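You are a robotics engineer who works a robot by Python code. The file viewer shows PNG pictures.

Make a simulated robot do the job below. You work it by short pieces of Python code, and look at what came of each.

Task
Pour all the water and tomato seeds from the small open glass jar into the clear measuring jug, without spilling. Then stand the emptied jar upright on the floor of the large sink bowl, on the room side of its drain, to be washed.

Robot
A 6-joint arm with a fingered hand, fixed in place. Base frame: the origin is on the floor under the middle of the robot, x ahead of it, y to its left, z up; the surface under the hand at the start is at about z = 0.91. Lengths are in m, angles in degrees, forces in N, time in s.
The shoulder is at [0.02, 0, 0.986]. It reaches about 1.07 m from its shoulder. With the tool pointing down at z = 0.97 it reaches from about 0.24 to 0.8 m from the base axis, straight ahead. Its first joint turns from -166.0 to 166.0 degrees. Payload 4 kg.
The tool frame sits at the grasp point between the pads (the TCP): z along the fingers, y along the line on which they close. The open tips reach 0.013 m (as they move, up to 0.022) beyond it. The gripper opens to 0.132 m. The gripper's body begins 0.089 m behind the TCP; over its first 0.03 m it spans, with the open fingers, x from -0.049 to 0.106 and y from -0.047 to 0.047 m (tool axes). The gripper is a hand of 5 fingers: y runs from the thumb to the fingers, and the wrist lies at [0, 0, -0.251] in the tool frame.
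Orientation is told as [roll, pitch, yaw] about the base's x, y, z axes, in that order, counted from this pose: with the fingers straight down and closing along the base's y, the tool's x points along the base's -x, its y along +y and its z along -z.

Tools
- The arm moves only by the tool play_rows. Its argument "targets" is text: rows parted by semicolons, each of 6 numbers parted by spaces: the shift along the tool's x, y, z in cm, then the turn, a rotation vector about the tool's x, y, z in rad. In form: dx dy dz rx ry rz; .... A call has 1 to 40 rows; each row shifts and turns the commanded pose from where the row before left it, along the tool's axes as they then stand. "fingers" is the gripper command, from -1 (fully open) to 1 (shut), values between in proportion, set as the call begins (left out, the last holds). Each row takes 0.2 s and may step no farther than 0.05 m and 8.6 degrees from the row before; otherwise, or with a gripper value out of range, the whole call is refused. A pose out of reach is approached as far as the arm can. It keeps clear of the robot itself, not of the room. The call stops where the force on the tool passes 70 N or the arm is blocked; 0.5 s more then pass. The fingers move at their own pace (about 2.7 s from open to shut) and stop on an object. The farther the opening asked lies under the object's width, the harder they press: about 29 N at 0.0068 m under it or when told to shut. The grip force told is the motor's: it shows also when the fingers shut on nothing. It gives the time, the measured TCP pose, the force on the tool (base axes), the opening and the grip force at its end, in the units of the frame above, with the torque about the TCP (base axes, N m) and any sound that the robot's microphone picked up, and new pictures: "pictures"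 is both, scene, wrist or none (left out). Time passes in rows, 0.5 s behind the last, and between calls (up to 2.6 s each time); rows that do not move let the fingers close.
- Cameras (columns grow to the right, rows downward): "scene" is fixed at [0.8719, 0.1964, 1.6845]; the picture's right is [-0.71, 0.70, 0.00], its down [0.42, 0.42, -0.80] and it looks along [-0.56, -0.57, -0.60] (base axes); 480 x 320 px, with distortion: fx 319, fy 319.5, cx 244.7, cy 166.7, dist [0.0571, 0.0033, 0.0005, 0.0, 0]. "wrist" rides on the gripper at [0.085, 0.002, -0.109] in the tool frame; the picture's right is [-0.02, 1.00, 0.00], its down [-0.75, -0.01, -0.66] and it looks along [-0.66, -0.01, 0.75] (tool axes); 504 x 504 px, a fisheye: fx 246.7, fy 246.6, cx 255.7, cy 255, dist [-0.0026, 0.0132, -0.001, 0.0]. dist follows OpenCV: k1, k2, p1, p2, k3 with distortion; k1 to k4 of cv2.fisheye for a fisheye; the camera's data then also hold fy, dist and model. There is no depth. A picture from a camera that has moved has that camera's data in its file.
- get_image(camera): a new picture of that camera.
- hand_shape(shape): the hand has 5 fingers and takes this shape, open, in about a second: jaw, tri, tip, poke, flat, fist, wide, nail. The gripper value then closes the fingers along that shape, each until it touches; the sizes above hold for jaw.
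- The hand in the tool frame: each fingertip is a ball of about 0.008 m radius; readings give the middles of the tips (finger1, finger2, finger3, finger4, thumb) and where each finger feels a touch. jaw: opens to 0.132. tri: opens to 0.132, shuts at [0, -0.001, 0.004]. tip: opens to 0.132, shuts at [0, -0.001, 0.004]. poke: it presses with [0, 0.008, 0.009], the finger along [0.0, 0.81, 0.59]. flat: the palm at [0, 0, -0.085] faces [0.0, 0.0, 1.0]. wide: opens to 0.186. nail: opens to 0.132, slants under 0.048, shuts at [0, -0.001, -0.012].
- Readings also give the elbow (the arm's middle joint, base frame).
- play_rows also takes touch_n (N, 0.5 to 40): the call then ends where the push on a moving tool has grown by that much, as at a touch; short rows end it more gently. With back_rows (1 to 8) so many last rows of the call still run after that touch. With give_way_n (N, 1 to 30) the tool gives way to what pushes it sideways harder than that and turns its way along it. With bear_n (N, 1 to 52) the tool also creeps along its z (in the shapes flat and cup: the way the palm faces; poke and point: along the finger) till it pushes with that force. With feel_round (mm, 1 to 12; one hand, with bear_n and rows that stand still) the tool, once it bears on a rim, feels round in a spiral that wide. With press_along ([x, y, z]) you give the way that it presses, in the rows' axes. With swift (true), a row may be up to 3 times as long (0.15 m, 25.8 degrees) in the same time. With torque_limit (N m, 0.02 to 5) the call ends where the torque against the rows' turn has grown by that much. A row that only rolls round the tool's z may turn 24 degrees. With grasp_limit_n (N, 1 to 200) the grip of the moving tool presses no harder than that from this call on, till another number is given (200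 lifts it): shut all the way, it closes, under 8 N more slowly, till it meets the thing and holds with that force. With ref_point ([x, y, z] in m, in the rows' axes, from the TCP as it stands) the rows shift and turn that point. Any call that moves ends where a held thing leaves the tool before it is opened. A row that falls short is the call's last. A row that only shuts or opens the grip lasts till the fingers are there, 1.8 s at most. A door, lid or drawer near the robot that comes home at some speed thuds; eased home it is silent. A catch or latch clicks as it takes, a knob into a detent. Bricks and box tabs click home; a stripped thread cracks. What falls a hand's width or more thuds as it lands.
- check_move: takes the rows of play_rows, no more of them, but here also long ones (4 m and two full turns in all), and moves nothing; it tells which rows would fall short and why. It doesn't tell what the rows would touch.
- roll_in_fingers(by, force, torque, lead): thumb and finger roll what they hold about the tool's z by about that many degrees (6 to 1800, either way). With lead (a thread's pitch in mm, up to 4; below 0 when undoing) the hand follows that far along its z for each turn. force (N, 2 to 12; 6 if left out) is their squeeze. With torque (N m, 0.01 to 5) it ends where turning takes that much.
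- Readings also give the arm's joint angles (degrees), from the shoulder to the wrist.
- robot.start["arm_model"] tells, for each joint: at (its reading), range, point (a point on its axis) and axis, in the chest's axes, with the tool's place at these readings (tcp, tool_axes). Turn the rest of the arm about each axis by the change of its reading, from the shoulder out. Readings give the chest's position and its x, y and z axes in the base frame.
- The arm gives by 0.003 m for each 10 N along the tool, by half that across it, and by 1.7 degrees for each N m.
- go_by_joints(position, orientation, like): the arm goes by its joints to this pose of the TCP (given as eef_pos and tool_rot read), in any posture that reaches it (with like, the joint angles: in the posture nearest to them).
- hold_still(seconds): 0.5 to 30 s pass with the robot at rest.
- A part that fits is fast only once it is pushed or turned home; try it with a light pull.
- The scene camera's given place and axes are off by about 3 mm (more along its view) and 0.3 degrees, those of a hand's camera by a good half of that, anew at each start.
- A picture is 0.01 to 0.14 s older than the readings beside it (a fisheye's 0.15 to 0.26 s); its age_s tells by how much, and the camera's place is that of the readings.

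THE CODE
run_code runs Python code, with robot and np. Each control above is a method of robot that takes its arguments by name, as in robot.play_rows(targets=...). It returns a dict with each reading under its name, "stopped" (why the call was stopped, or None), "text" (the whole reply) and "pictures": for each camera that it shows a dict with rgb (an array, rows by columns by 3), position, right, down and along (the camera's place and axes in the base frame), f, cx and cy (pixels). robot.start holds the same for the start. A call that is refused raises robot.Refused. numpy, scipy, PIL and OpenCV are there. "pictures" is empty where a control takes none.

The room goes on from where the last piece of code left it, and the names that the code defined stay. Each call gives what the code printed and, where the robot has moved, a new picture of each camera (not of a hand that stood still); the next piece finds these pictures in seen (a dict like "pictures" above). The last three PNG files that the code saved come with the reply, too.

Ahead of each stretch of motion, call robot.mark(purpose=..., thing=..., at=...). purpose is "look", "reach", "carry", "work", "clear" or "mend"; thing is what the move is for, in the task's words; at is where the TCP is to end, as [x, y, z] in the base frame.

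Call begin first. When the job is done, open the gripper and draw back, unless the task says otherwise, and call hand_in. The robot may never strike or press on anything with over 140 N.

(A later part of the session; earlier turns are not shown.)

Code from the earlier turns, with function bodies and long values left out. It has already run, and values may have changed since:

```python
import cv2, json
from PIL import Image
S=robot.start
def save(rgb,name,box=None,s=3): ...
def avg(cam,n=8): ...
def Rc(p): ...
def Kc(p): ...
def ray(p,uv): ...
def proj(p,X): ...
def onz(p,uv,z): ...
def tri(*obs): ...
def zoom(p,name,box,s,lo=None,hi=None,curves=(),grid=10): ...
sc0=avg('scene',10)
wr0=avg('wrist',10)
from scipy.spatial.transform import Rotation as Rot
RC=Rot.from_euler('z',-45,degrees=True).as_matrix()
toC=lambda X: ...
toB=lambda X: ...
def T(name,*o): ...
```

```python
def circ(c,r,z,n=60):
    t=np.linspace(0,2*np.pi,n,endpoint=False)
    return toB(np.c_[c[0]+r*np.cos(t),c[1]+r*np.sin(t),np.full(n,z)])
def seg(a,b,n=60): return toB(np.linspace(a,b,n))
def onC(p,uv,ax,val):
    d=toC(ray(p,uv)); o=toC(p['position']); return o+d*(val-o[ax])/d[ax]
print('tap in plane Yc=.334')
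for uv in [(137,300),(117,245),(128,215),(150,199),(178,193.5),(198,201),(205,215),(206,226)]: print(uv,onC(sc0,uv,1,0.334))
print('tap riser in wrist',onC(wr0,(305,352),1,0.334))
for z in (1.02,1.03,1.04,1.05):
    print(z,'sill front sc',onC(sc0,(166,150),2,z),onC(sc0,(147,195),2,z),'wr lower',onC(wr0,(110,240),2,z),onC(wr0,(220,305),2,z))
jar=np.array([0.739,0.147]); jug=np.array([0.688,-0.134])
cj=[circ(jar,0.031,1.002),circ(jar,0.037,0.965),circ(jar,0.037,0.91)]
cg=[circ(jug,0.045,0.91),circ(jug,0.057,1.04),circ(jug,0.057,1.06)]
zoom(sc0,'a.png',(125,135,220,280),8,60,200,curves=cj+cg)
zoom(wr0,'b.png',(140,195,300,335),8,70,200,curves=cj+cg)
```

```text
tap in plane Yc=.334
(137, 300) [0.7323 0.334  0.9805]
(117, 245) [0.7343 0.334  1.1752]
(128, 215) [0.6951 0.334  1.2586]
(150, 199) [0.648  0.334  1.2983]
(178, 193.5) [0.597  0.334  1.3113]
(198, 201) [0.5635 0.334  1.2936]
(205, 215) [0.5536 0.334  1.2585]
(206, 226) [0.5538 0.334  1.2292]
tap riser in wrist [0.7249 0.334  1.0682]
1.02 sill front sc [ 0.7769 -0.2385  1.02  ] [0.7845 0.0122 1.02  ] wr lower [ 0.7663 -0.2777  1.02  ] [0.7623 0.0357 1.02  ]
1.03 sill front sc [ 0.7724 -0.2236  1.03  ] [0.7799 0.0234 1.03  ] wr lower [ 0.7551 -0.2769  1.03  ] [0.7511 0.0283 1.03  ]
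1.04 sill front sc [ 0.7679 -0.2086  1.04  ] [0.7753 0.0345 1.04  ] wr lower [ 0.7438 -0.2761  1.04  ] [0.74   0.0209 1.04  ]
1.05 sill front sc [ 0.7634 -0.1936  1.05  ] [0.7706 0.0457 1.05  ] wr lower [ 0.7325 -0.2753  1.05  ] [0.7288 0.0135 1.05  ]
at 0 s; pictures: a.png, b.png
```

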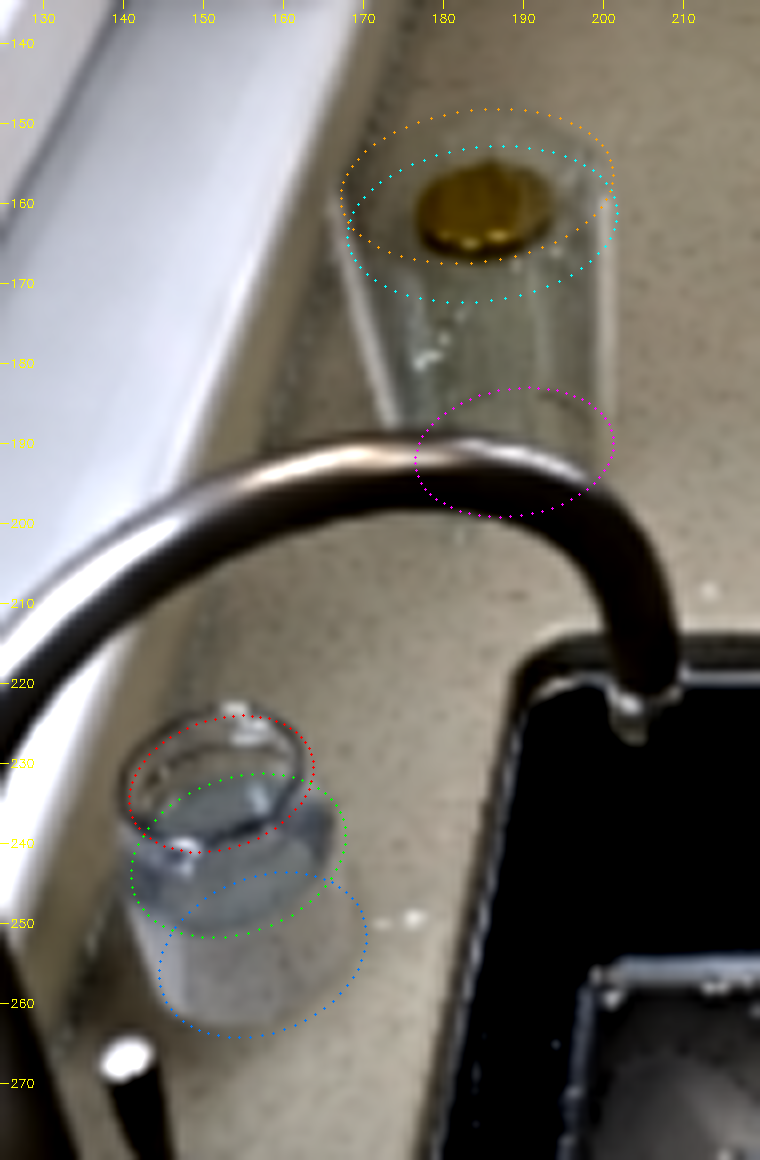

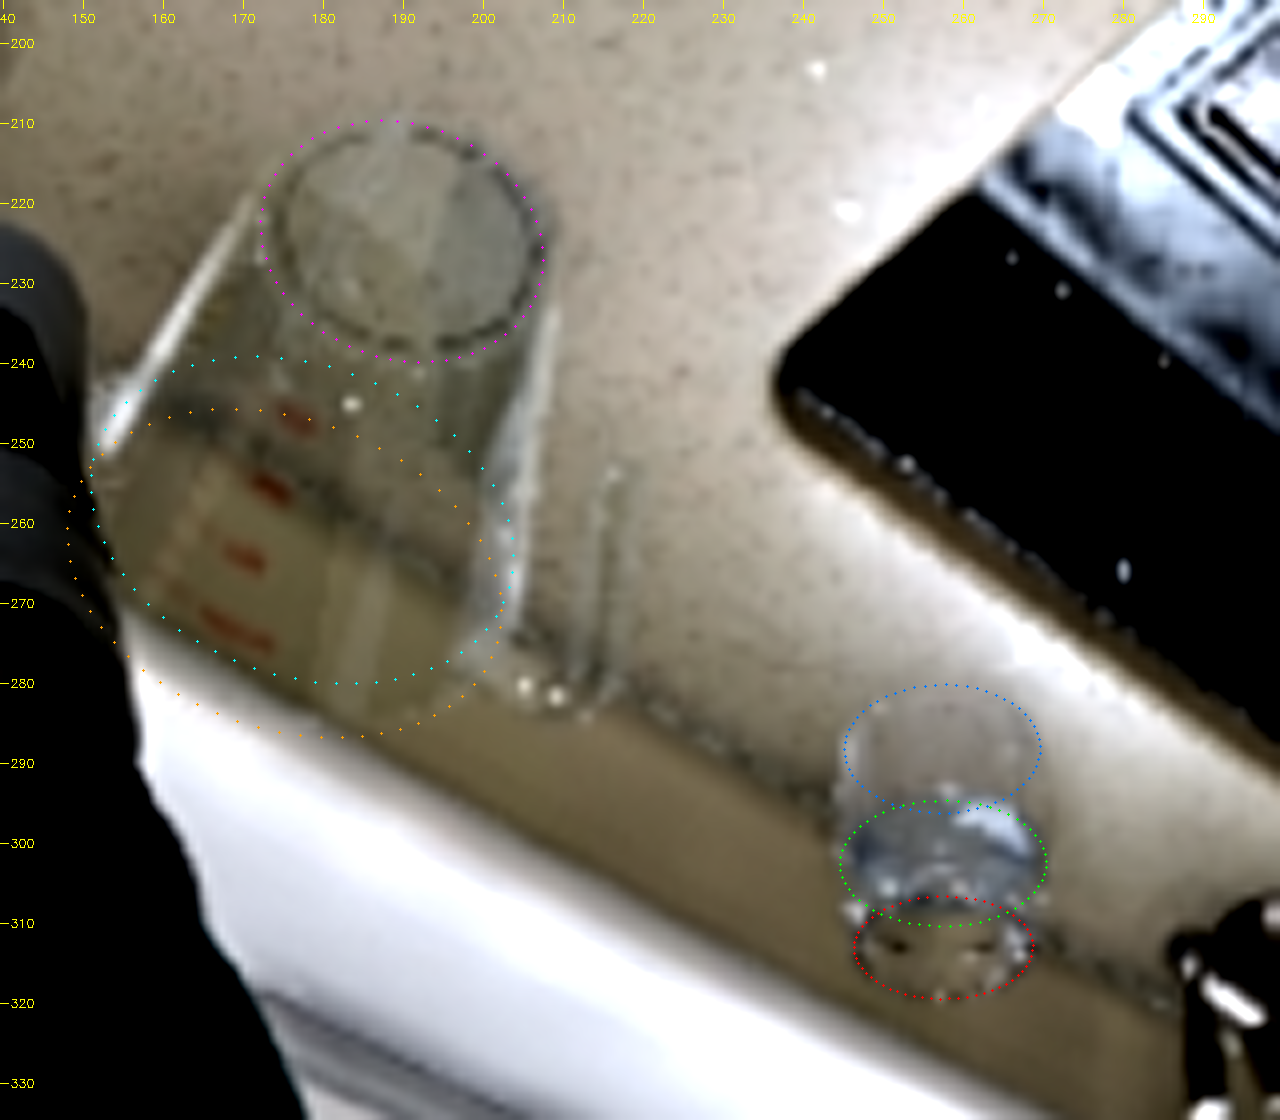

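```python
from scipy.optimize import least_squares
AM=S['arm_model']; CH=np.array([0,0,0.9853])
idx=[0,1,3,4,5,6]
q0=np.array(AM['at'])[idx]; PT=np.array(AM['point'])[idx]+CH; AX=np.array(AM['axis'])[idx]; AX/=np.linalg.norm(AX,axis=1)[:,None]
RNG=np.array(AM['range'])[idx]; TCP0=np.array(AM['tcp'])+CH; R0=Rot.from_matrix(np.array(AM['tool_axes']).T).as_matrix()
def rv(a,t):
    K=np.array([[0,-a[2],a[1]],[a[2],0,-a[0]],[-a[1],a[0],0]]); return np.eye(3)+np.sin(t)*K+(1-np.cos(t))*K@K
def fk(q,full=False):
    R=np.eye(3);t=np.zeros(3);pts=[];axs=[]
    for i in range(6):
        pts.append(R@PT[i]+t);axs.append(R@AX[i])
        Ri=rv(AX[i],np.radians(q[i]-q0[i])); t=R@(PT[i]-Ri@PT[i])+t; R=R@Ri
    if full: return R@TCP0+t,R@R0,np.array(pts),np.array(axs)
    return R@TCP0+t,R@R0
def ik(p,R,qi,it=60):
    q=np.array(qi,float)
    for k in range(it):
        P,RR,pts,axs=fk(q,True)
        e=np.r_[p-P,0.3*Rot.from_matrix(R@RR.T).as_rotvec()]
        if np.linalg.norm(e)<1e-5: break
        J=np.r_[np.cross(axs,P-pts).T,0.3*axs.T]
        dq=np.degrees(np.linalg.solve(J.T@J+1e-5*np.eye(6),J.T@e)); m=np.abs(dq).max()
        if m>15: dq*=15/m
        q=np.clip(q+dq,RNG[:,0],RNG[:,1])
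    return q,np.linalg.norm(e)
Rdown=np.diag([-1.,1,-1])
def Rof(rpy): return Rot.from_euler('xyz',rpy,degrees=True).as_matrix()@Rdown
def rpyof(R): return Rot.from_matrix(R@Rdown.T).as_euler('xyz',degrees=True)
# grasp frames in counter frame: az = heading of fingers from +Xc toward +Yc, tilt = below horizontal, cam=+1 camera on top
def G(az,tilt,cam):
    a,t=np.radians([az,tilt]); h=np.array([np.cos(a),np.sin(a),0]); z=h*np.cos(t)-np.array([0,0,1])*np.sin(t)
    x=cam*(h*np.sin(t)+np.array([0,0,1])*np.cos(t)); return RC@np.c_[x,np.cross(z,x),z]
print(toC(Rof(S['tool_rot']).T))
def ikm(p,R):
    best=None
    j1=-np.degrees(np.arctan2(p[1],p[0]-0.02))
    for j6 in(-150,-60,60,150):
        for j5 in (0,80):
            q,e=ik(p,R,[j1,30,80,0,j5,j6])
            if best is None or e<best[1]-1e-4: best=(q,e)
    return best
for cam in (1,-1):
  for tilt in (0,30,45,55):
    for az in (0,20):
        q,e=ikm(toB([*jar,0.955]),G(az,tilt,cam)); print('grasp',cam,tilt,az,q.round(0),round(e,4))
for tilt in (45,55,65):
    for az in (-120,-90,-60,0,60,90,120,150,180):
        q,e=ikm(toB([0.385,0.16,0.755]),G(az,tilt,1 if abs(az)<91 else -1)); P,RR,pts,_=fk(q,True); print('sink',tilt,az,q.round(0),round(e,4),toC(pts[3]).round(2),toC(pts[4]).round(2))
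```

```text
[[-0.7071 -0.7071  0.0017]
 [-0.7071  0.7071  0.    ]
 [-0.0012 -0.0012 -1.    ]]
grasp 1 0 0 [ 21.  50. 117.  62. -62. 149.] 0.0
grasp 1 0 20 [ 48.  49. 117. -61. -63.  32.] 0.0
grasp 1 30 0 [ 28.  33. 111.  16. -22. 105.] 0.0
grasp 1 30 20 [ 41.  33. 111. -15. -22.  76.] 0.0
grasp 1 45 0 [ 30.  32. 101.  11.   3. 100.] 0.0
grasp 1 45 20 [ 39.  32. 101. -10.   2.  80.] 0.0
grasp 1 55 0 [31. 34. 93.  8. 19. 99.] 0.0
grasp 1 55 20 [38. 34. 93. -8. 19. 82.] 0.0
grasp -1 0 0 [ 21.  50. 117.  62. -62. -31.] 0.0
grasp -1 0 20 [  48.   49.  117.  -61.  -63. -148.] 0.0
grasp -1 30 0 [ 28.  33. 111.  16. -22. -75.] 0.0
grasp -1 30 20 [  41.   33.  111.  -15.  -22. -104.] 0.0
grasp -1 45 0 [ 30.  32. 101.  11.   3. -80.] 0.0
grasp -1 45 20 [  39.   32.  101.  -10.    2. -100.] 0.0
grasp -1 55 0 [ 31.  34.  93.   8.  19. -81.] 0.0
grasp -1 55 20 [ 38.  34.  93.  -8.  19. -98.] 0.0
sink 45 -120 [  7.  52. 107.  33.  61.  45.] 0.0 [0.43 0.33 1.  ] [0.47 0.31 0.93]
sink 45 -90 [  -2.   49.  117.   40.   42. -153.] 0.0 [0.33 0.36 1.  ] [0.39 0.34 0.93]
sink 45 -60 [ -10.   47.  132.   43.   18. -163.] 0.0 [0.25 0.35 0.99] [0.3  0.31 0.93]
sink 45 0 [-12.  55. 147.  64. -45. 172.] 0.1615 [0.19 0.29 0.95] [0.25 0.24 0.91]
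sink 45 60 [ 60.  49. 147. -50. -27.  -7.] 0.0784 [ 0.34 -0.07  0.98] [ 0.34 -0.01  0.93]
sink 45 90 [ 59.  46. 139. -44.   6. -14.] 0.0 [ 0.38 -0.08  0.99] [ 0.39 -0.02  0.93]
sink 45 120 [ 53.  48. 123. -41.  33. 158.] 0.0 [ 0.46 -0.05  1.  ] [0.47 0.01 0.93]
sink 45 150 [ 44.  51. 110. -37.  53. 144.] 0.0 [0.52 0.02 1.  ] [0.54 0.07 0.93]
sink 45 180 [ 33.  52. 103. -22.  68. 119.] 0.0 [0.54 0.12 1.  ] [0.56 0.16 0.93]
sink 55 -120 [ 10.  46. 113.  23.  51.  51.] 0.0 [0.42 0.3  1.03] [0.46 0.28 0.96]
sink 55 -90 [   2.   44.  122.   31.   36. -150.] 0.0 [0.34 0.32 1.03] [0.39 0.3  0.96]
sink 55 -60 [  -4.   41.  134.   34.   15. -167.] 0.0 [0.27 0.31 1.03] [0.31 0.28 0.96]
sink 55 0 [  3.  39. 147.  29. -39. 146.] 0.1023 [0.26 0.23 1.04] [0.28 0.2  0.96]
sink 55 60 [ 50.  40. 147. -35. -24.  14.] 0.047 [ 0.34 -0.02  1.03] [0.34 0.03 0.96]
sink 55 90 [ 52.  41. 139. -35.   4.  -6.] 0.0 [ 0.38 -0.03  1.03] [0.39 0.02 0.96]
sink 55 120 [ 48.  43. 127. -33.  27. 158.] 0.0 [ 0.44 -0.01  1.03] [0.46 0.04 0.96]
sink 55 150 [ 41.  45. 116. -27.  45. 139.] 0.0 [0.49 0.05 1.03] [0.51 0.09 0.96]
sink 55 180 [ 31.  46. 110. -14.  57. 113.] 0.0 [0.5  0.13 1.04] [0.53 0.16 0.96]
sink 65 -120 [ 13.  41. 119.  15.  41.  54.] 0.0 [0.4  0.26 1.06] [0.44 0.25 0.98]
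sink 65 -90 [   7.   39.  126.   22.   29. -150.] 0.0 [0.35 0.28 1.06] [0.39 0.27 0.98]
sink 65 -60 [   3.   37.  135.   25.   12. -172.] 0.0027 [0.3  0.27 1.06] [0.33 0.25 0.98]
sink 65 0 [ 12.  34. 147.  15. -25. 127.] 0.0385 [0.29 0.19 1.07] [0.3  0.17 0.99]
sink 65 60 [ 41.  35. 147. -21. -16.  31.] 0.0019 [0.34 0.04 1.06] [0.33 0.07 0.98]
sink 65 90 [ 44.  36. 139. -25.   4.   3.] 0.0 [0.38 0.02 1.06] [0.39 0.05 0.98]
sink 65 120 [ 42.  38. 130. -24.  22. 160.] 0.0 [0.42 0.03 1.06] [0.44 0.07 0.98]
sink 65 150 [ 37.  40. 122. -19.  37. 137.] 0.0 [0.46 0.08 1.06] [0.48 0.11 0.98]
sink 65 180 [ 30.  41. 117.  -9.  45. 111.] 0.0 [0.47 0.14 1.06] [0.49 0.16 0.98]
at 0 s; pictures: none, as the robot has not moved
```

```python
from scipy.spatial.transform import Slerp
TILT=50; AZ=16
Rg=G(AZ,TILT,-1)
cen=toB([0.739,0.147,0.952])
Pg=cen-0.013*Rg[:,2]; Ppre=Pg-0.10*Rg[:,2]
def ease(n,a=0.3):
    t=(np.arange(n)+0.5)/n; v=np.minimum(1,np.minimum(t,1-t)/a); v=np.sin(v*np.pi/2)**1.3; s=np.cumsum(v); return s/s[-1]
def bez(pts,s):
    P=[np.array(p,float) for p in pts]
    while len(P)>1: P=[(1-s)*P[i]+s*P[i+1] for i in range(len(P)-1)]
    return P[0]
def bezu(pts,ss):
    u=np.linspace(0,1,200); X=np.array([bez(pts,t) for t in u]); L=np.r_[0,np.cumsum(np.linalg.norm(np.diff(X,axis=0),axis=1))]; L/=L[-1]
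    return [bez(pts,np.interp(s,L,u)) for s in ss]
def slerp(Ra,Rb,s): return Rot.from_rotvec(s*Rot.from_matrix(Rb@Ra.T).as_rotvec()).as_matrix()@Ra
def rows(poses,start):
    p,R=start; out=[]; mx=[0,0]
    for P,Q in poses:
        d=R.T@(P-p)*100; r=Rot.from_matrix(R.T@Q).as_rotvec()
        mx=[max(mx[0],np.linalg.norm(d)),max(mx[1],np.degrees(np.linalg.norm(r)))]
        out.append(' '.join('%.4f'%v for v in d)+' '+' '.join('%.5f'%v for v in r)); p,R=P,Q
    return '; '.join(out),mx
def meas(r): return np.array(r['eef_pos']),Rof(r['tool_rot'])
def jq(r): return np.array(r['joint angles'])[idx]
def track(poses,q,every=1,show=True):
    Q=[]
    for i,(P,R) in enumerate(poses):
        q,e=ik(P,R,q); Q.append(q)
        if show and (i%every==0 or i==len(poses)-1 or e>1e-3):
            _,_,pts,_=fk(q,True); print(i,toC(P).round(3),q.round(0),round(e,4),'J4',toC(pts[3]).round(2),'J5',toC(pts[4]).round(2))
    return Q
cmd=meas(S)
ss=ease(17)
path=[(P,slerp(cmd[1],Rg,s)) for P,s in zip(bezu([cmd[0],Ppre-0.14*Rg[:,2],Ppre],ss),ss)]
Q=track(path,jq(S),2); txt,mx=rows(path,cmd); print(mx)
print(robot.check_move(targets=txt)['text'])
# pour end poses: hand heading az, tipped forward by th
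def pourR(az,psi,th):
    R=G(az,TILT,-1); a=np.radians(az-psi); d=toB([np.cos(a),np.sin(a),0]); return rv(np.cross([0,0,1],d),np.radians(th))@R,d
for az,psi,th in [(-50,50,0),(-60,50,45),(-80,45,70),(-100,40,95),(-120,35,120),(-130,30,135),(-140,25,150),(-160,15,150),(-190,0,150)]:
    R,d=pourR(az,psi,th); q,e=ikm(toB([0.70,-0.12,1.14]),R); print(az,psi,th,q.round(0),round(e,4),toC(R[:,2]).round(2))
```

```text
0 [ 0.399 -0.185  1.29 ] [  72.    6.   73.    1.  101. -163.] 0.0 J4 [ 0.33 -0.15  1.53] J5 [ 0.4  -0.19  1.54]
2 [ 0.418 -0.156  1.275] [  65.    6.   75.   21.   97. -172.] 0.0089 J4 [ 0.34 -0.11  1.51] J5 [ 0.41 -0.16  1.53]
3 [ 0.434 -0.131  1.262] [  58.    8.   74.   52.   95. -172.] 0.1217 J4 [ 0.38 -0.07  1.51] J5 [ 0.41 -0.14  1.51]
4 [ 0.453 -0.102  1.246] [  52.   14.   68.   84.   95. -172.] 0.2479 J4 [ 0.42 -0.04  1.49] J5 [ 0.42 -0.12  1.5 ]
5 [ 0.473 -0.074  1.23 ] [  48.   20.   62.   84.   95. -172.] 0.2168 J4 [ 0.47 -0.01  1.48] J5 [ 0.47 -0.09  1.48]
6 [ 0.494 -0.045  1.213] [  44.   25.   55.   84.   94. -172.] 0.1935 J4 [0.5  0.03 1.47] J5 [ 0.51 -0.06  1.47]
7 [ 0.514 -0.018  1.195] [  40.   30.   47.   84.   94. -172.] 0.1773 J4 [0.53 0.06 1.46] J5 [ 0.55 -0.02  1.46]
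8 [0.535 0.009 1.176] [  37.   35.   39.   84.   94. -172.] 0.1676 J4 [0.56 0.09 1.45] J5 [0.58 0.01 1.45]
9 [0.557 0.035 1.157] [  34.   40.   30.   84.   93. -172.] 0.1637 J4 [0.57 0.12 1.43] J5 [0.6  0.04 1.44]
10 [0.579 0.059 1.136] [  31.   45.   21.   84.   92. -172.] 0.1644 J4 [0.58 0.15 1.42] J5 [0.61 0.07 1.43]
11 [0.601 0.082 1.114] [  29.   51.   11.   84.   91. -172.] 0.1687 J4 [0.59 0.18 1.41] J5 [0.62 0.1  1.41]
12 [0.624 0.101 1.09 ] [  27.   57.    2.   84.   90. -172.] 0.1677 J4 [0.6  0.2  1.38] J5 [0.63 0.12 1.38]
13 [0.644 0.115 1.069] [  26.   67.    2.   84.   89. -172.] 0.1707 J4 [0.65 0.23 1.26] J5 [0.69 0.15 1.27]
14 [0.659 0.123 1.051] [  26.   73.    2.   84.   89. -172.] 0.2053 J4 [0.67 0.25 1.19] J5 [0.71 0.17 1.19]
15 [0.667 0.126 1.041] [  26.   76.    2.   84.   88. -172.] 0.2286 J4 [0.68 0.25 1.15] J5 [0.72 0.17 1.16]
16 [0.669 0.127 1.039] [  25.   77.    2.   84.   88. -172.] 0.2346 J4 [0.68 0.25 1.14] J5 [0.72 0.18 1.15]
[np.float64(3.8760846433472267), np.float64(3.8460516781362633)]
would fall short: row 4, 5, 6, 7, 8, 9, 10, 11, 12, 13, 14, 15, 16 (row 4: joint 6 at its end (1 is at the shoulder); short by 0.023 m and 3.0 degrees; another posture of the arm reaches the last pose)
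fingertips at the last pose, as now bent (base frame): [[0.578, -0.308, 1.014], [0.594, -0.316, 1.028], [0.61, -0.325, 1.044], [0.625, -0.334, 1.059], [0.528, -0.451, 1.038]]
-50 50 0 [ 40.  27.  76.  44.  41. -75.] 0.0 [ 0.41 -0.49 -0.77]
-60 50 45 [ 63.  23.  80. -19.  45. -19.] 0.0 [ 0.55  0.07 -0.83]
-80 45 70 [ 70.  21.  89. -32.  27.   9.] 0.0 [ 0.7   0.2  -0.69]
-100 40 95 [ 72.  19. 104. -36.  -2.  24.] 0.0 [ 0.88  0.2  -0.42]
-120 35 120 [ 70.  22. 118. -37. -38.  32.] 0.0 [ 1.    0.06 -0.07]
-130 30 135 [ 71.  30. 121. -56. -57.  22.] 0.0 [0.99 0.02 0.15]
-140 25 150 [ 72.  46. 118. -84. -65. -23.] 0.1513 [ 0.93 -0.03  0.37]
-160 15 150 [ 49.  38. 121.  71. -89. 153.] 0.0 [ 0.93 -0.09  0.35]
-190 0 150 [ 52.  32. 123.  26. -84. 115.] 0.0 [ 0.93 -0.16  0.34]
at 0 s; pictures: scene, wrist
```

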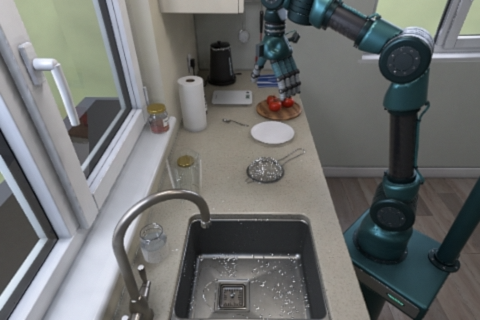

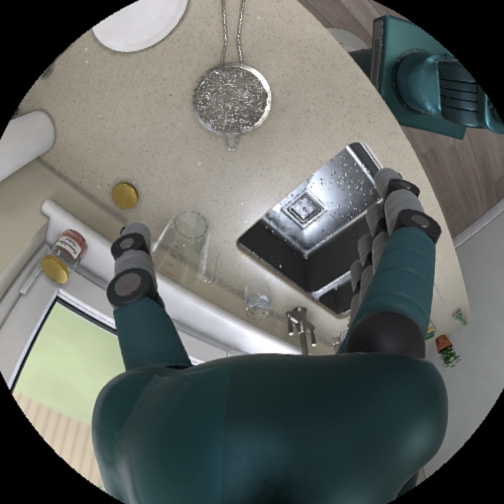

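```python
def ikpos(p,qw,qi,off=np.zeros(3)):
    # first three joints for a tool point, with given wrist joints
    q=np.r_[qi[:3],qw].astype(float)
    for k in range(50):
        P,R,pts,axs=fk(q,True); X=P+R@off; e=p-X
        if np.linalg.norm(e)<1e-6: break
        J=np.cross(axs[:3],X-pts[:3]).T; dq=np.degrees(np.linalg.solve(J,e)); m=np.abs(dq).max()
        q[:3]+=dq*min(1,15/m)
    return q
qs=jq(S); qpre,e=ik(Ppre,Rg,[35,25,95,0,10,-95]); print(qpre,e)
ss=ease(18); q=qs; path=[]
for P,s in zip(bezu([cmd[0],Ppre-0.14*Rg[:,2],Ppre],ss),ss):
    s2=1-(1-s)**1.25
    q=ikpos(P,qs[3:]+(qpre[3:]-qs[3:])*s2,q); path.append(fk(q))
Q=track(path,qs,2); txt,mx=rows(path,cmd); print(mx)
print(robot.check_move(targets=txt)['text'])
```

```text
[ 38.2487  19.2569 105.4651  -6.1531  15.5545 -95.4463] 1.71351723438151e-08
0 [ 0.399 -0.185  1.291] [  72.    6.   73.   -0.  101. -162.] 0.0 J4 [ 0.32 -0.15  1.53] J5 [ 0.4  -0.18  1.54]
2 [ 0.415 -0.16   1.277] [  69.    4.   78.   -1.   94. -156.] 0.0 J4 [ 0.32 -0.12  1.52] J5 [ 0.4  -0.15  1.53]
4 [ 0.448 -0.11   1.251] [  62.    0.   87.   -2.   80. -146.] 0.0 J4 [ 0.31 -0.08  1.49] J5 [ 0.4 -0.1  1.5]
6 [ 0.486 -0.056  1.219] [  55.   -1.   95.   -3.   66. -134.] 0.0 J4 [ 0.32 -0.04  1.46] J5 [ 0.4  -0.05  1.46]
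8 [ 0.525 -0.004  1.186] [  49.   -0.  101.   -4.   52. -124.] 0.0 J4 [ 0.33 -0.01  1.43] J5 [ 0.41 -0.01  1.41]
10 [0.565 0.044 1.149] [  44.    3.  105.   -5.   39. -114.] 0.0 J4 [0.35 0.02 1.39] J5 [0.43 0.03 1.36]
12 [0.607 0.087 1.107] [  41.    9.  107.   -5.   27. -105.] 0.0 J4 [0.39 0.04 1.35] J5 [0.46 0.06 1.31]
14 [0.647 0.117 1.065] [ 39.  15. 107.  -6.  19. -98.] 0.0 J4 [0.42 0.06 1.3 ] J5 [0.49 0.08 1.26]
16 [0.667 0.126 1.041] [ 38.  19. 106.  -6.  16. -96.] 0.0 J4 [0.44 0.06 1.28] J5 [0.51 0.08 1.23]
17 [0.669 0.127 1.039] [ 38.  19. 105.  -6.  16. -95.] 0.0 J4 [0.45 0.07 1.28] J5 [0.51 0.08 1.23]
[np.float64(3.6612317351609613), np.float64(4.630325786869056)]
every row is in reach
fingertips at the last pose, as now bent (base frame): [[0.578, -0.308, 1.014], [0.594, -0.317, 1.029], [0.61, -0.326, 1.044], [0.625, -0.334, 1.059], [0.528, -0.452, 1.038]]
at 0 s; pictures: scene, wrist
```

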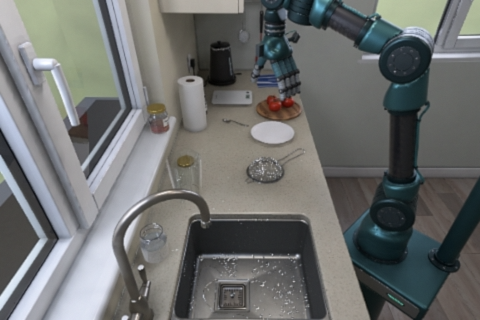

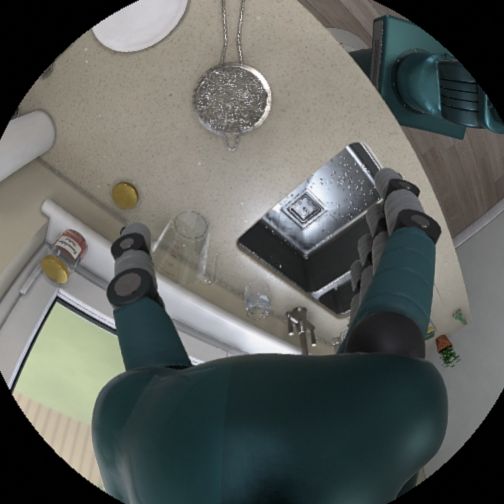

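```python
def play(path,**kw):
    global cmd,last
    txt,mx=rows(path,cmd)
    r=robot.play_rows(targets=txt,**kw); last=r
    if r['stopped']: cmd=meas(r)
    else: cmd=path[-1]
    P,R=meas(r)
    print(r['text']); print('C pos',toC(P),'err mm',(toC(P-path[-1][0])*1000).round(1),'rot err',np.degrees(Rot.from_matrix(R@path[-1][1].T).as_rotvec()).round(2))
    return r
robot.mark(purpose='reach',thing='small open glass jar',at=[float(v) for v in Pg])
r=play(path,fingers=-0.72)
wr1=avg('wrist',8); sc1=avg('scene',6)
zoom(wr1,'a.png',(0,0,504,504),2.4,grid=50)
zoom(wr1,'b.png',(190,140,330,300),7,40,220,curves=cj)
zoom(sc1,'c.png',(100,60,340,290),5,grid=20)
```

```text
clock: 4.0
eef_pos: [0.5653, -0.3846, 1.0409]
tool_rot: [0.3, -40.0, -29.1]
force: [0.7, -0.5, 0.6]
torque: [0.0, -0.02, -0.02]
opening: 0.1133
gripper_force: 0.1
shape: jaw
fingertips: [[0.035, 0.0648, 0.0044], [0.0114, 0.0655, 0.0045], [-0.0125, 0.0658, 0.0045], [-0.0349, 0.0652, 0.0044], [-0.0006, -0.0666, 0.0028]]
joint angles: [38.3, 19.4, 0.0, 105.1, -6.3, 15.9, -95.2]
elbow: [0.1682, -0.1156, 1.401]
joints allow a turn about the tool's z of: [260.0, -70.0]
chest position: [-0.0001, -0.0001, 0.9853]
chest axes: [[1.0, 0.0, 0.0], [0.0, 1.0, 0.0], [0.0, 0.0, 1.0]]
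C pos [0.6717 0.1278 1.0409] err mm [2.5 0.8 2.3] rot err [ 0.2  -0.11  0.09]
at 4 s; pictures: scene, wrist, a.png, b.png, c.png
```

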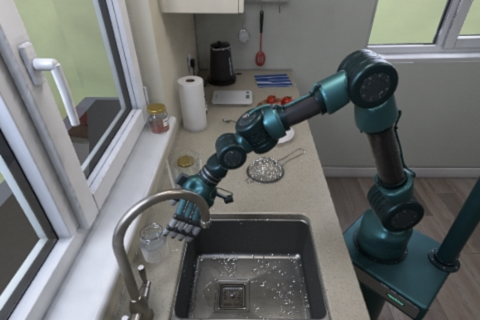

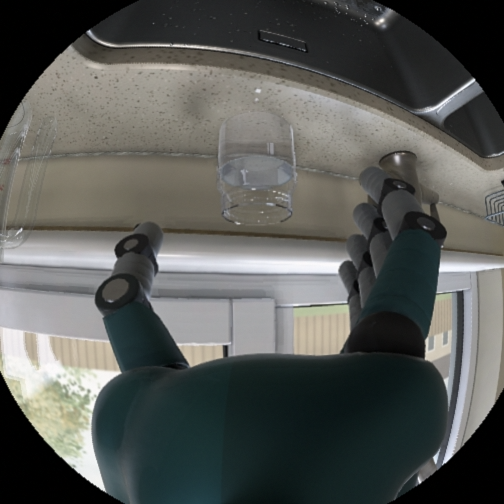

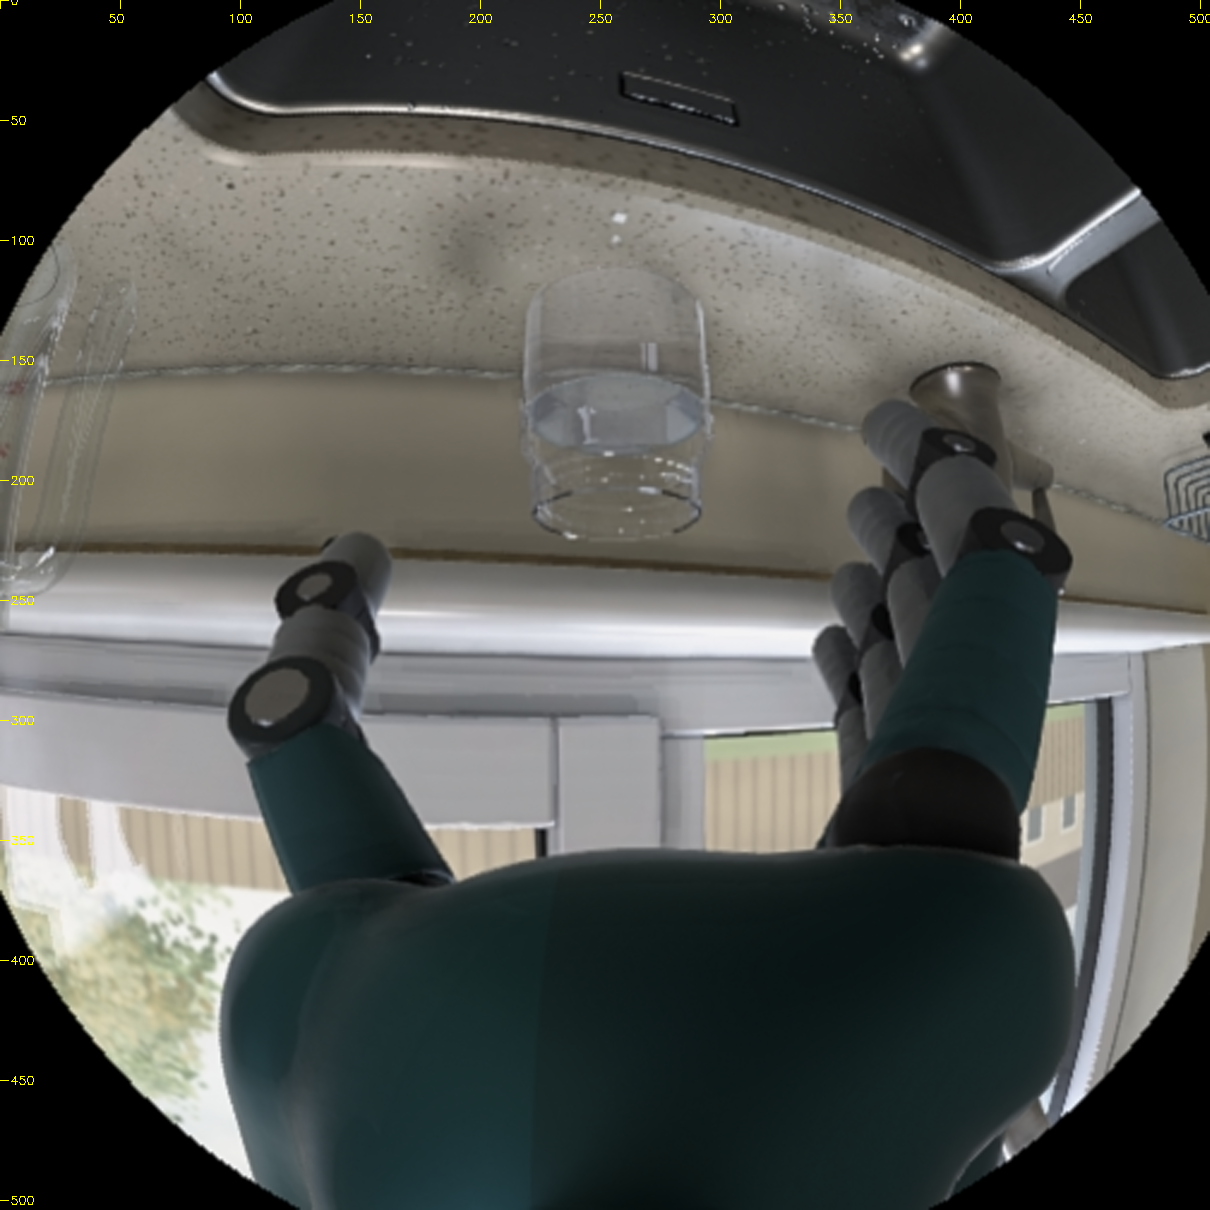

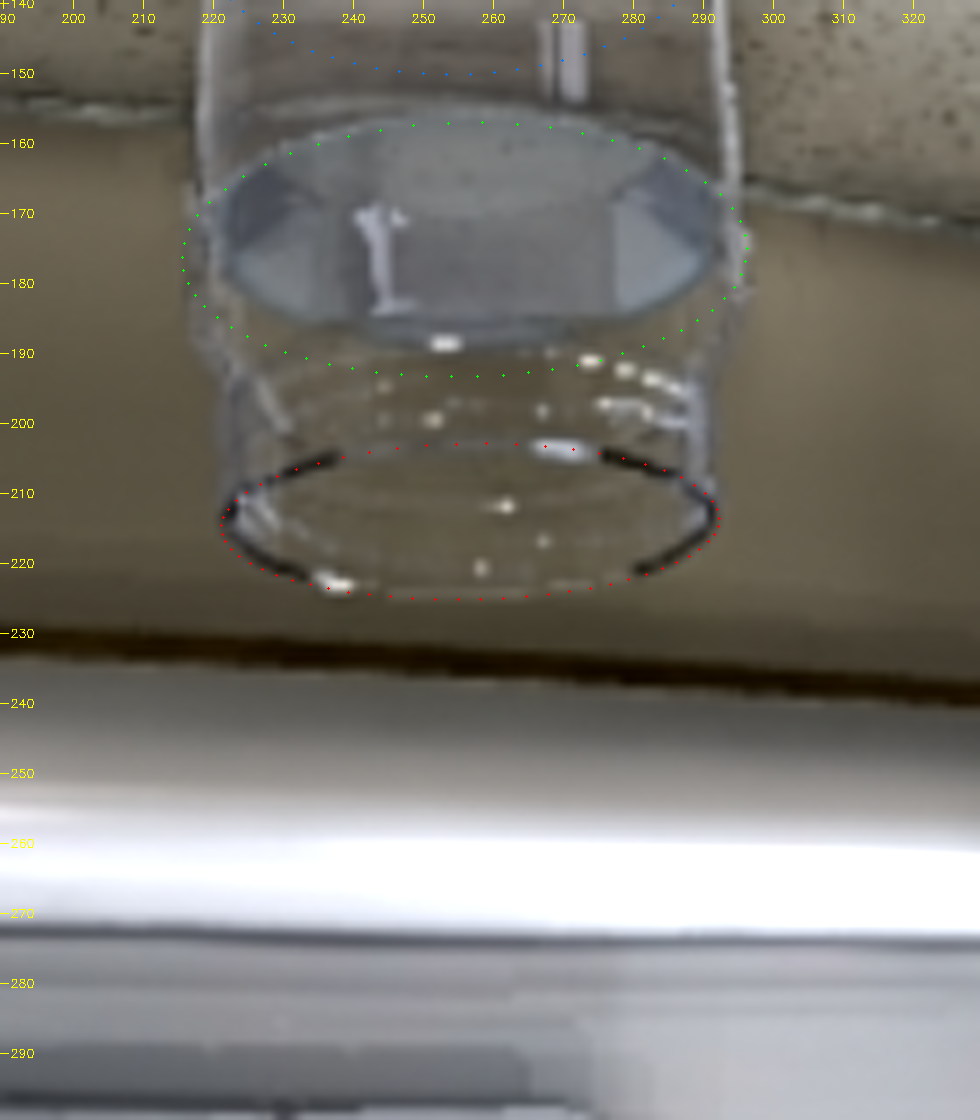

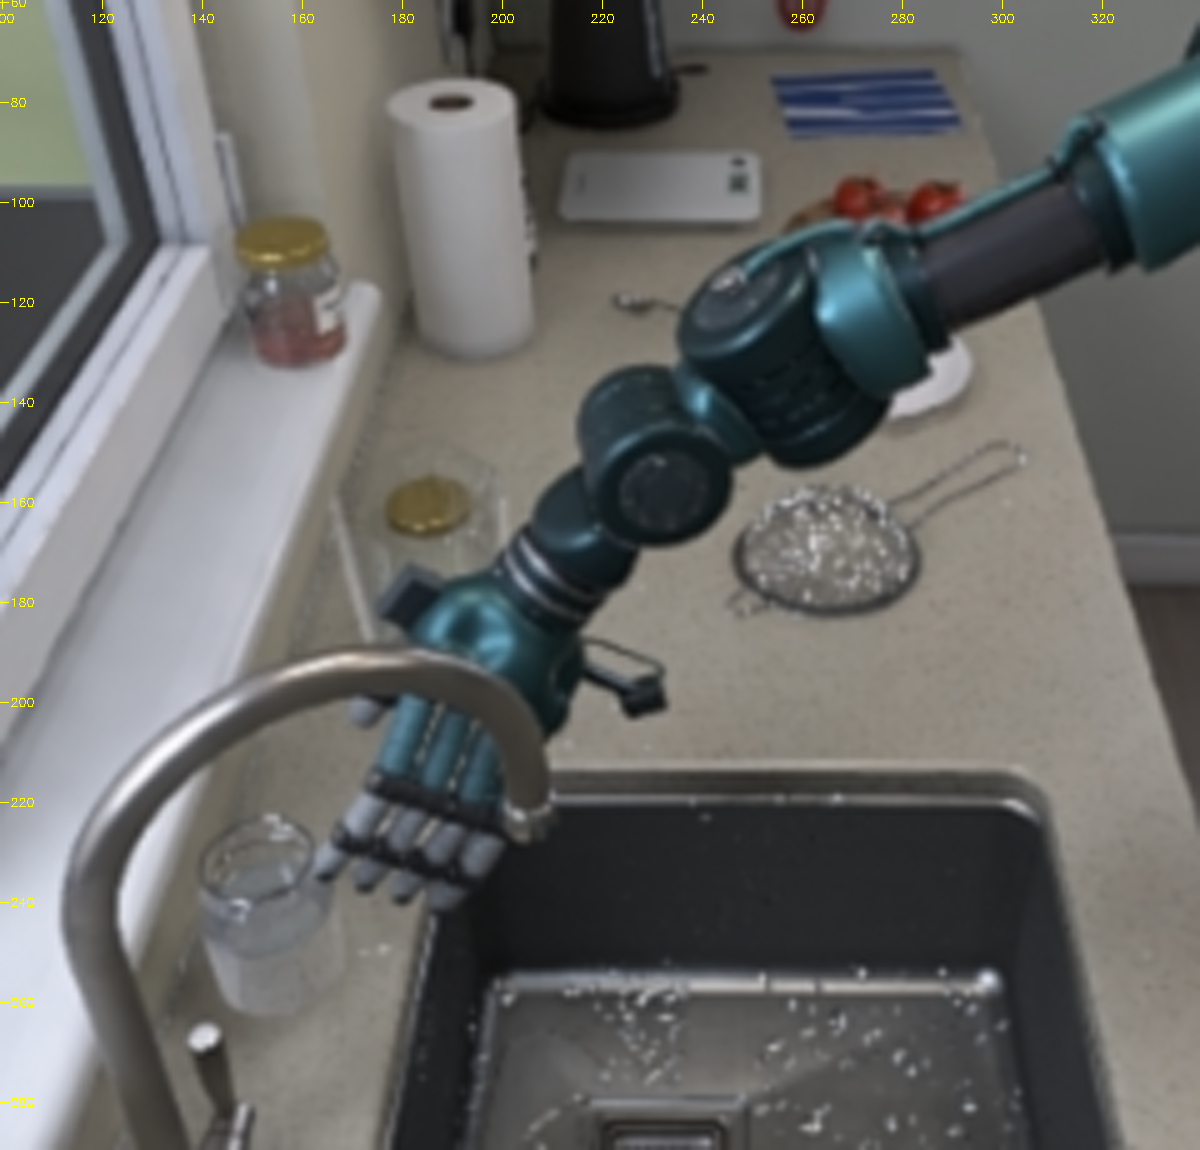

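```python
r=robot.get_image(camera='wrist'); print(r['text'])
Pm,Rm=meas(r) if 'eef_pos' in r else meas(last)
# sill lower edge
for z in (1.0,1.01,1.02,1.03,1.04,1.05):
    print(z,'wr1 lower',onC(wr1,(250,237),2,z)[0].round(4),'wr1 upper',onC(wr1,(250,272.5),2,z)[0].round(4),'wr0 lower',onC(wr0,(220,305),2,z)[0].round(4),'sc',onC(sc0,(147,195),2,z)[0].round(4))
print('wall foot',onC(wr1,(120,154),2,.91),onC(wr1,(330,173),2,.91),'sink edge',onC(wr1,(250,72),2,.91))
prof=[(0.034,0.912),(0.036,0.92),(0.036,0.97),(0.031,0.984),(0.031,1.002)]
zoom(wr1,'a.png',(205,100,310,235),9,60,190,curves=[circ(jar,r_,z,90) for r_,z in prof])
def tool(P,R,X): return P+np.atleast_2d(X)@R.T
def boxpts(lo,hi,n=12):
    out=[]
    import itertools
    for ax in range(3):
        o=[a for a in range(3) if a!=ax]
        for u,v in itertools.product((0,1),(0,1)):
            for t in np.linspace(0,1,n):
                p=np.zeros(3);p[ax]=lo[ax]+t*(hi[ax]-lo[ax]);p[o[0]]=(lo,hi)[u][o[0]];p[o[1]]=(lo,hi)[v][o[1]];out.append(p)
    return np.array(out)
zoom(sc1,'b.png',(150,150,250,255),10,curves=[tool(Pm,Rm,boxpts([-.049,-.047,-.119],[.049,.047,-.089])),tool(Pm,Rm,last['fingertips']),tool(Pm,Rm,np.linspace([0,0,0],[0,0,-.251],26))])
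zoom(wr1,'c.png',(0,90,80,270),7,70,200,curves=[circ(jug,0.045,0.91,200),circ(jug,0.056,1.05,200),circ(jug,0.056,1.06,200)])
```

```text
taken
1.0 wr1 lower 0.8296 wr1 upper 1.34 wr0 lower 0.7846 sc 0.7937
1.01 wr1 lower 0.7877 wr1 upper 1.224 wr0 lower 0.7735 sc 0.7891
1.02 wr1 lower 0.7457 wr1 upper 1.1079 wr0 lower 0.7623 sc 0.7845
1.03 wr1 lower 0.7038 wr1 upper 0.9919 wr0 lower 0.7511 sc 0.7799
1.04 wr1 lower 0.6619 wr1 upper 0.8759 wr0 lower 0.74 sc 0.7753
1.05 wr1 lower 0.6199 wr1 upper 0.7599 wr0 lower 0.7288 sc 0.7706
wall foot [ 0.7984 -0.0029  0.91  ] [0.7996 0.2703 0.91  ] sink edge [0.6641 0.1232 0.91  ]
at 4 s; pictures: a.png, b.png, c.png
```

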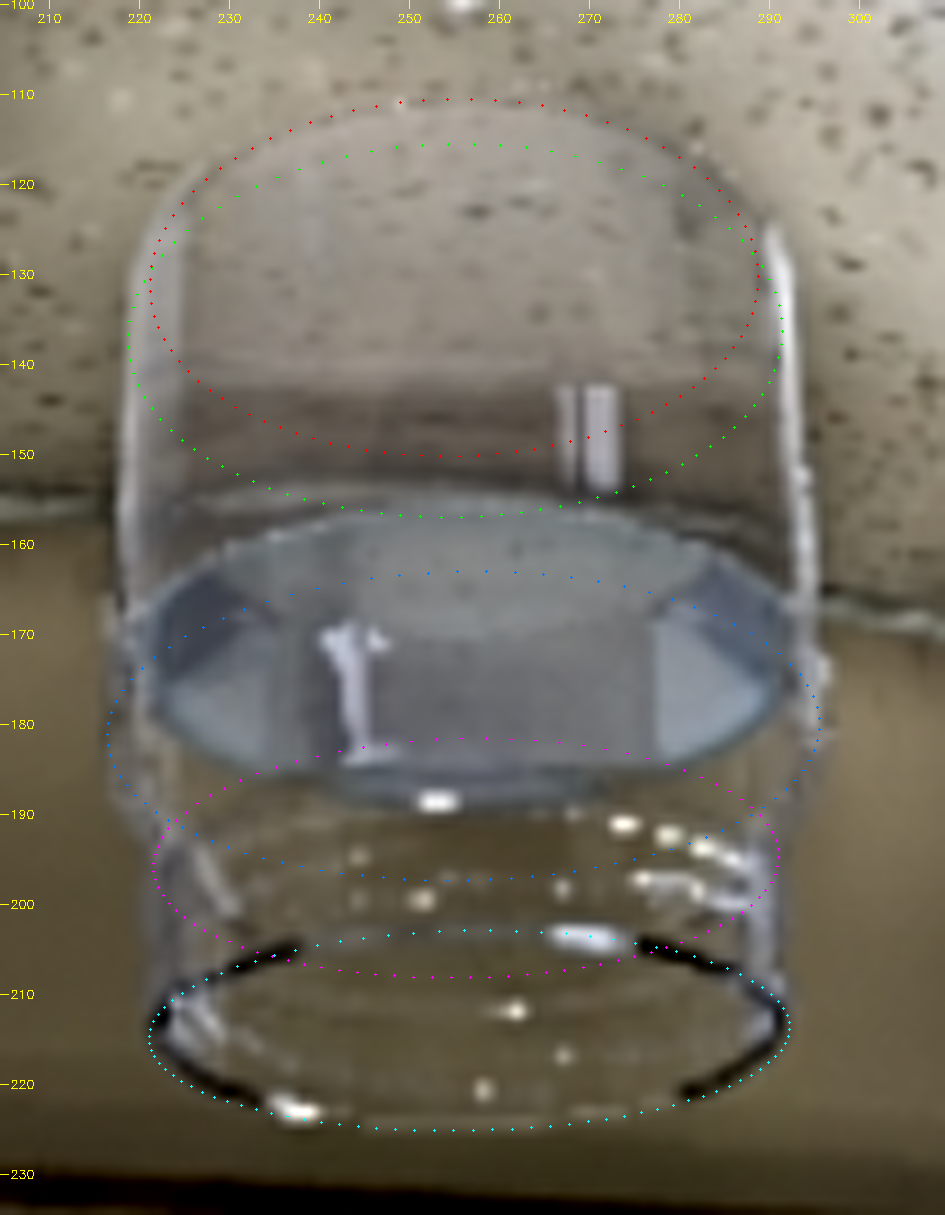

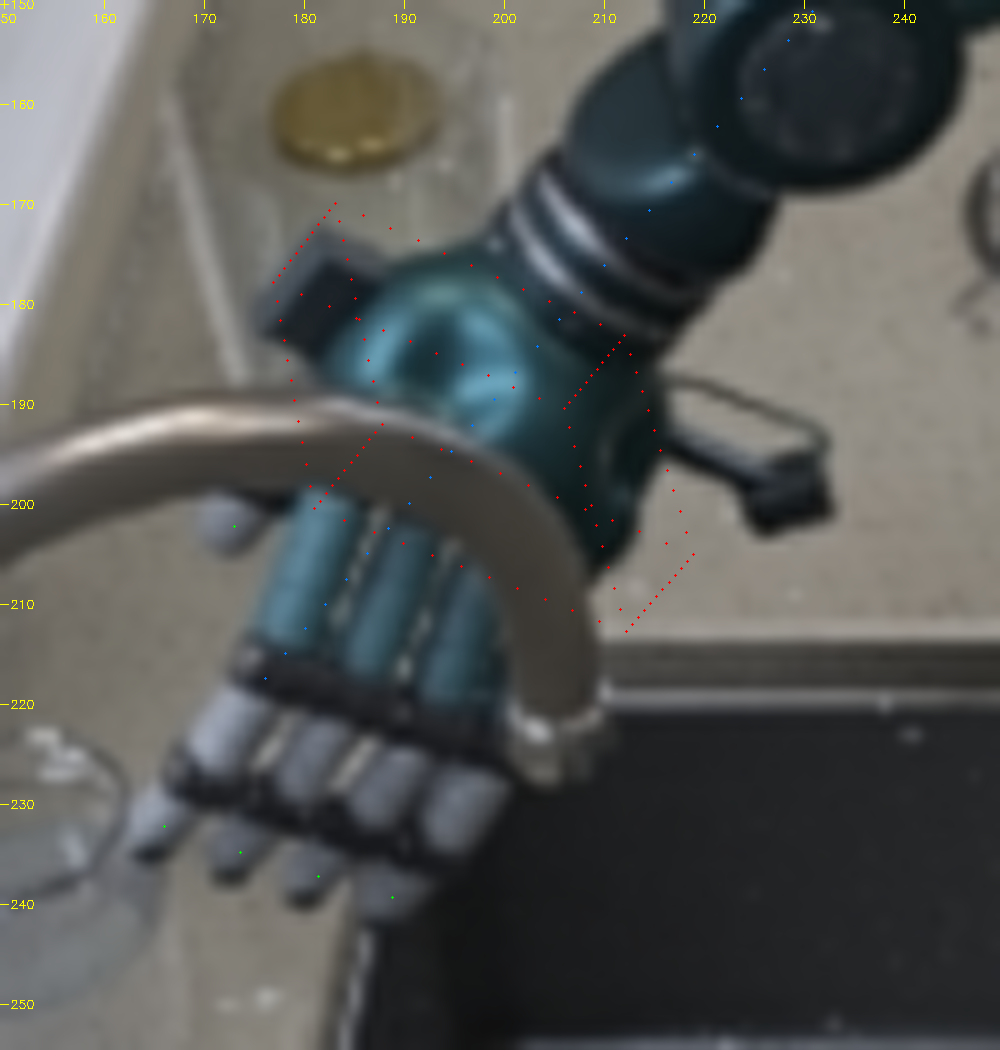

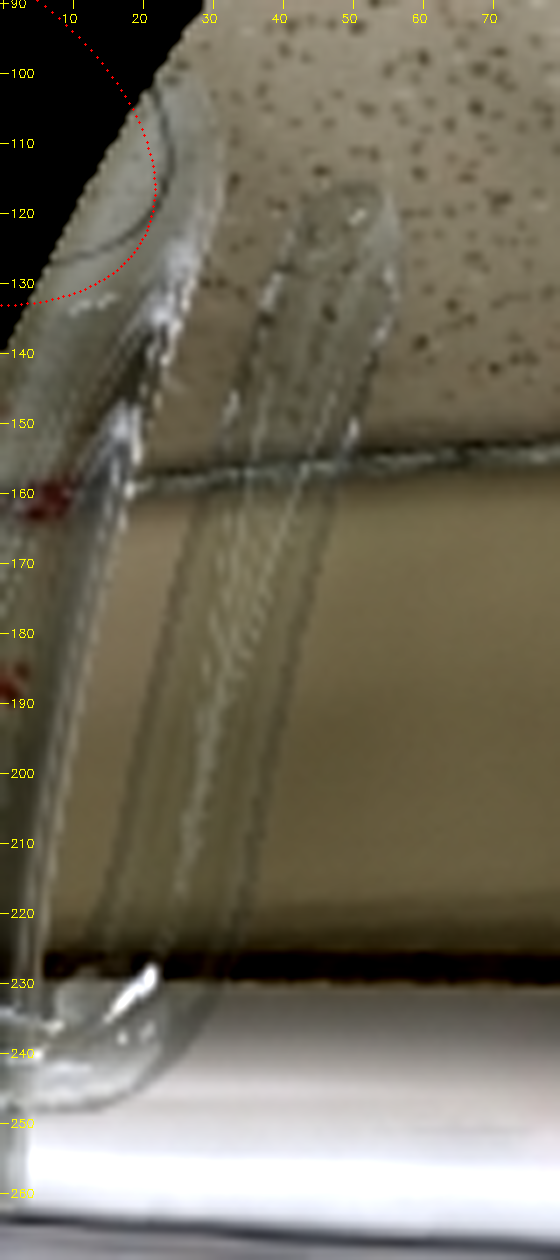

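```python
cmd=meas(last)
cen=toB([0.739,0.147,0.950]); Pg=cen-0.004*Rg[:,2]+0.001*Rg[:,1]
ss=ease(8,0.4); path=[(cmd[0]+(Pg-cmd[0])*s,slerp(cmd[1],Rg,s)) for s in ss]
robot.mark(purpose='reach',thing='small open glass jar',at=[float(v) for v in Pg])
r=play(path)
wr2=avg('wrist',5)
zoom(wr2,'a.png',(100,120,420,380),3.5,curves=[circ(jar,r_,z,90) for r_,z in prof],grid=20)
zoom(r['pictures']['scene'] if 'scene' in r['pictures'] else avg('scene',3),'b.png',(110,170,230,290),8)
```

```text
clock: 5.9
eef_pos: [0.622, -0.4163, 0.9517]
tool_rot: [-0.6, -40.3, -28.6]
force: [0.0, 0.3, -1.1]
torque: [0.0, 0.0, -0.01]
opening: 0.1133
gripper_force: 0.0
shape: jaw
fingertips: [[0.035, 0.0648, 0.0044], [0.0114, 0.0655, 0.0045], [-0.0125, 0.0658, 0.0045], [-0.0349, 0.0652, 0.0044], [-0.0006, -0.0666, 0.0028]]
joint angles: [36.9, 32.2, 0.0, 99.1, -4.8, 8.8, -95.6]
elbow: [0.243, -0.1669, 1.3469]
joints allow a turn about the tool's z of: [260.0, -70.0]
chest position: [-0.0001, -0.0001, 0.9853]
chest axes: [[1.0, 0.0, 0.0], [0.0, 1.0, 0.0], [0.0, 0.0, 1.0]]
C pos [0.7342 0.1455 0.9517] err mm [-2.1 -1.8 -1.4] rot err [-0.55 -0.04  0.01]
at 6 s; pictures: scene, wrist, a.png, b.png
```

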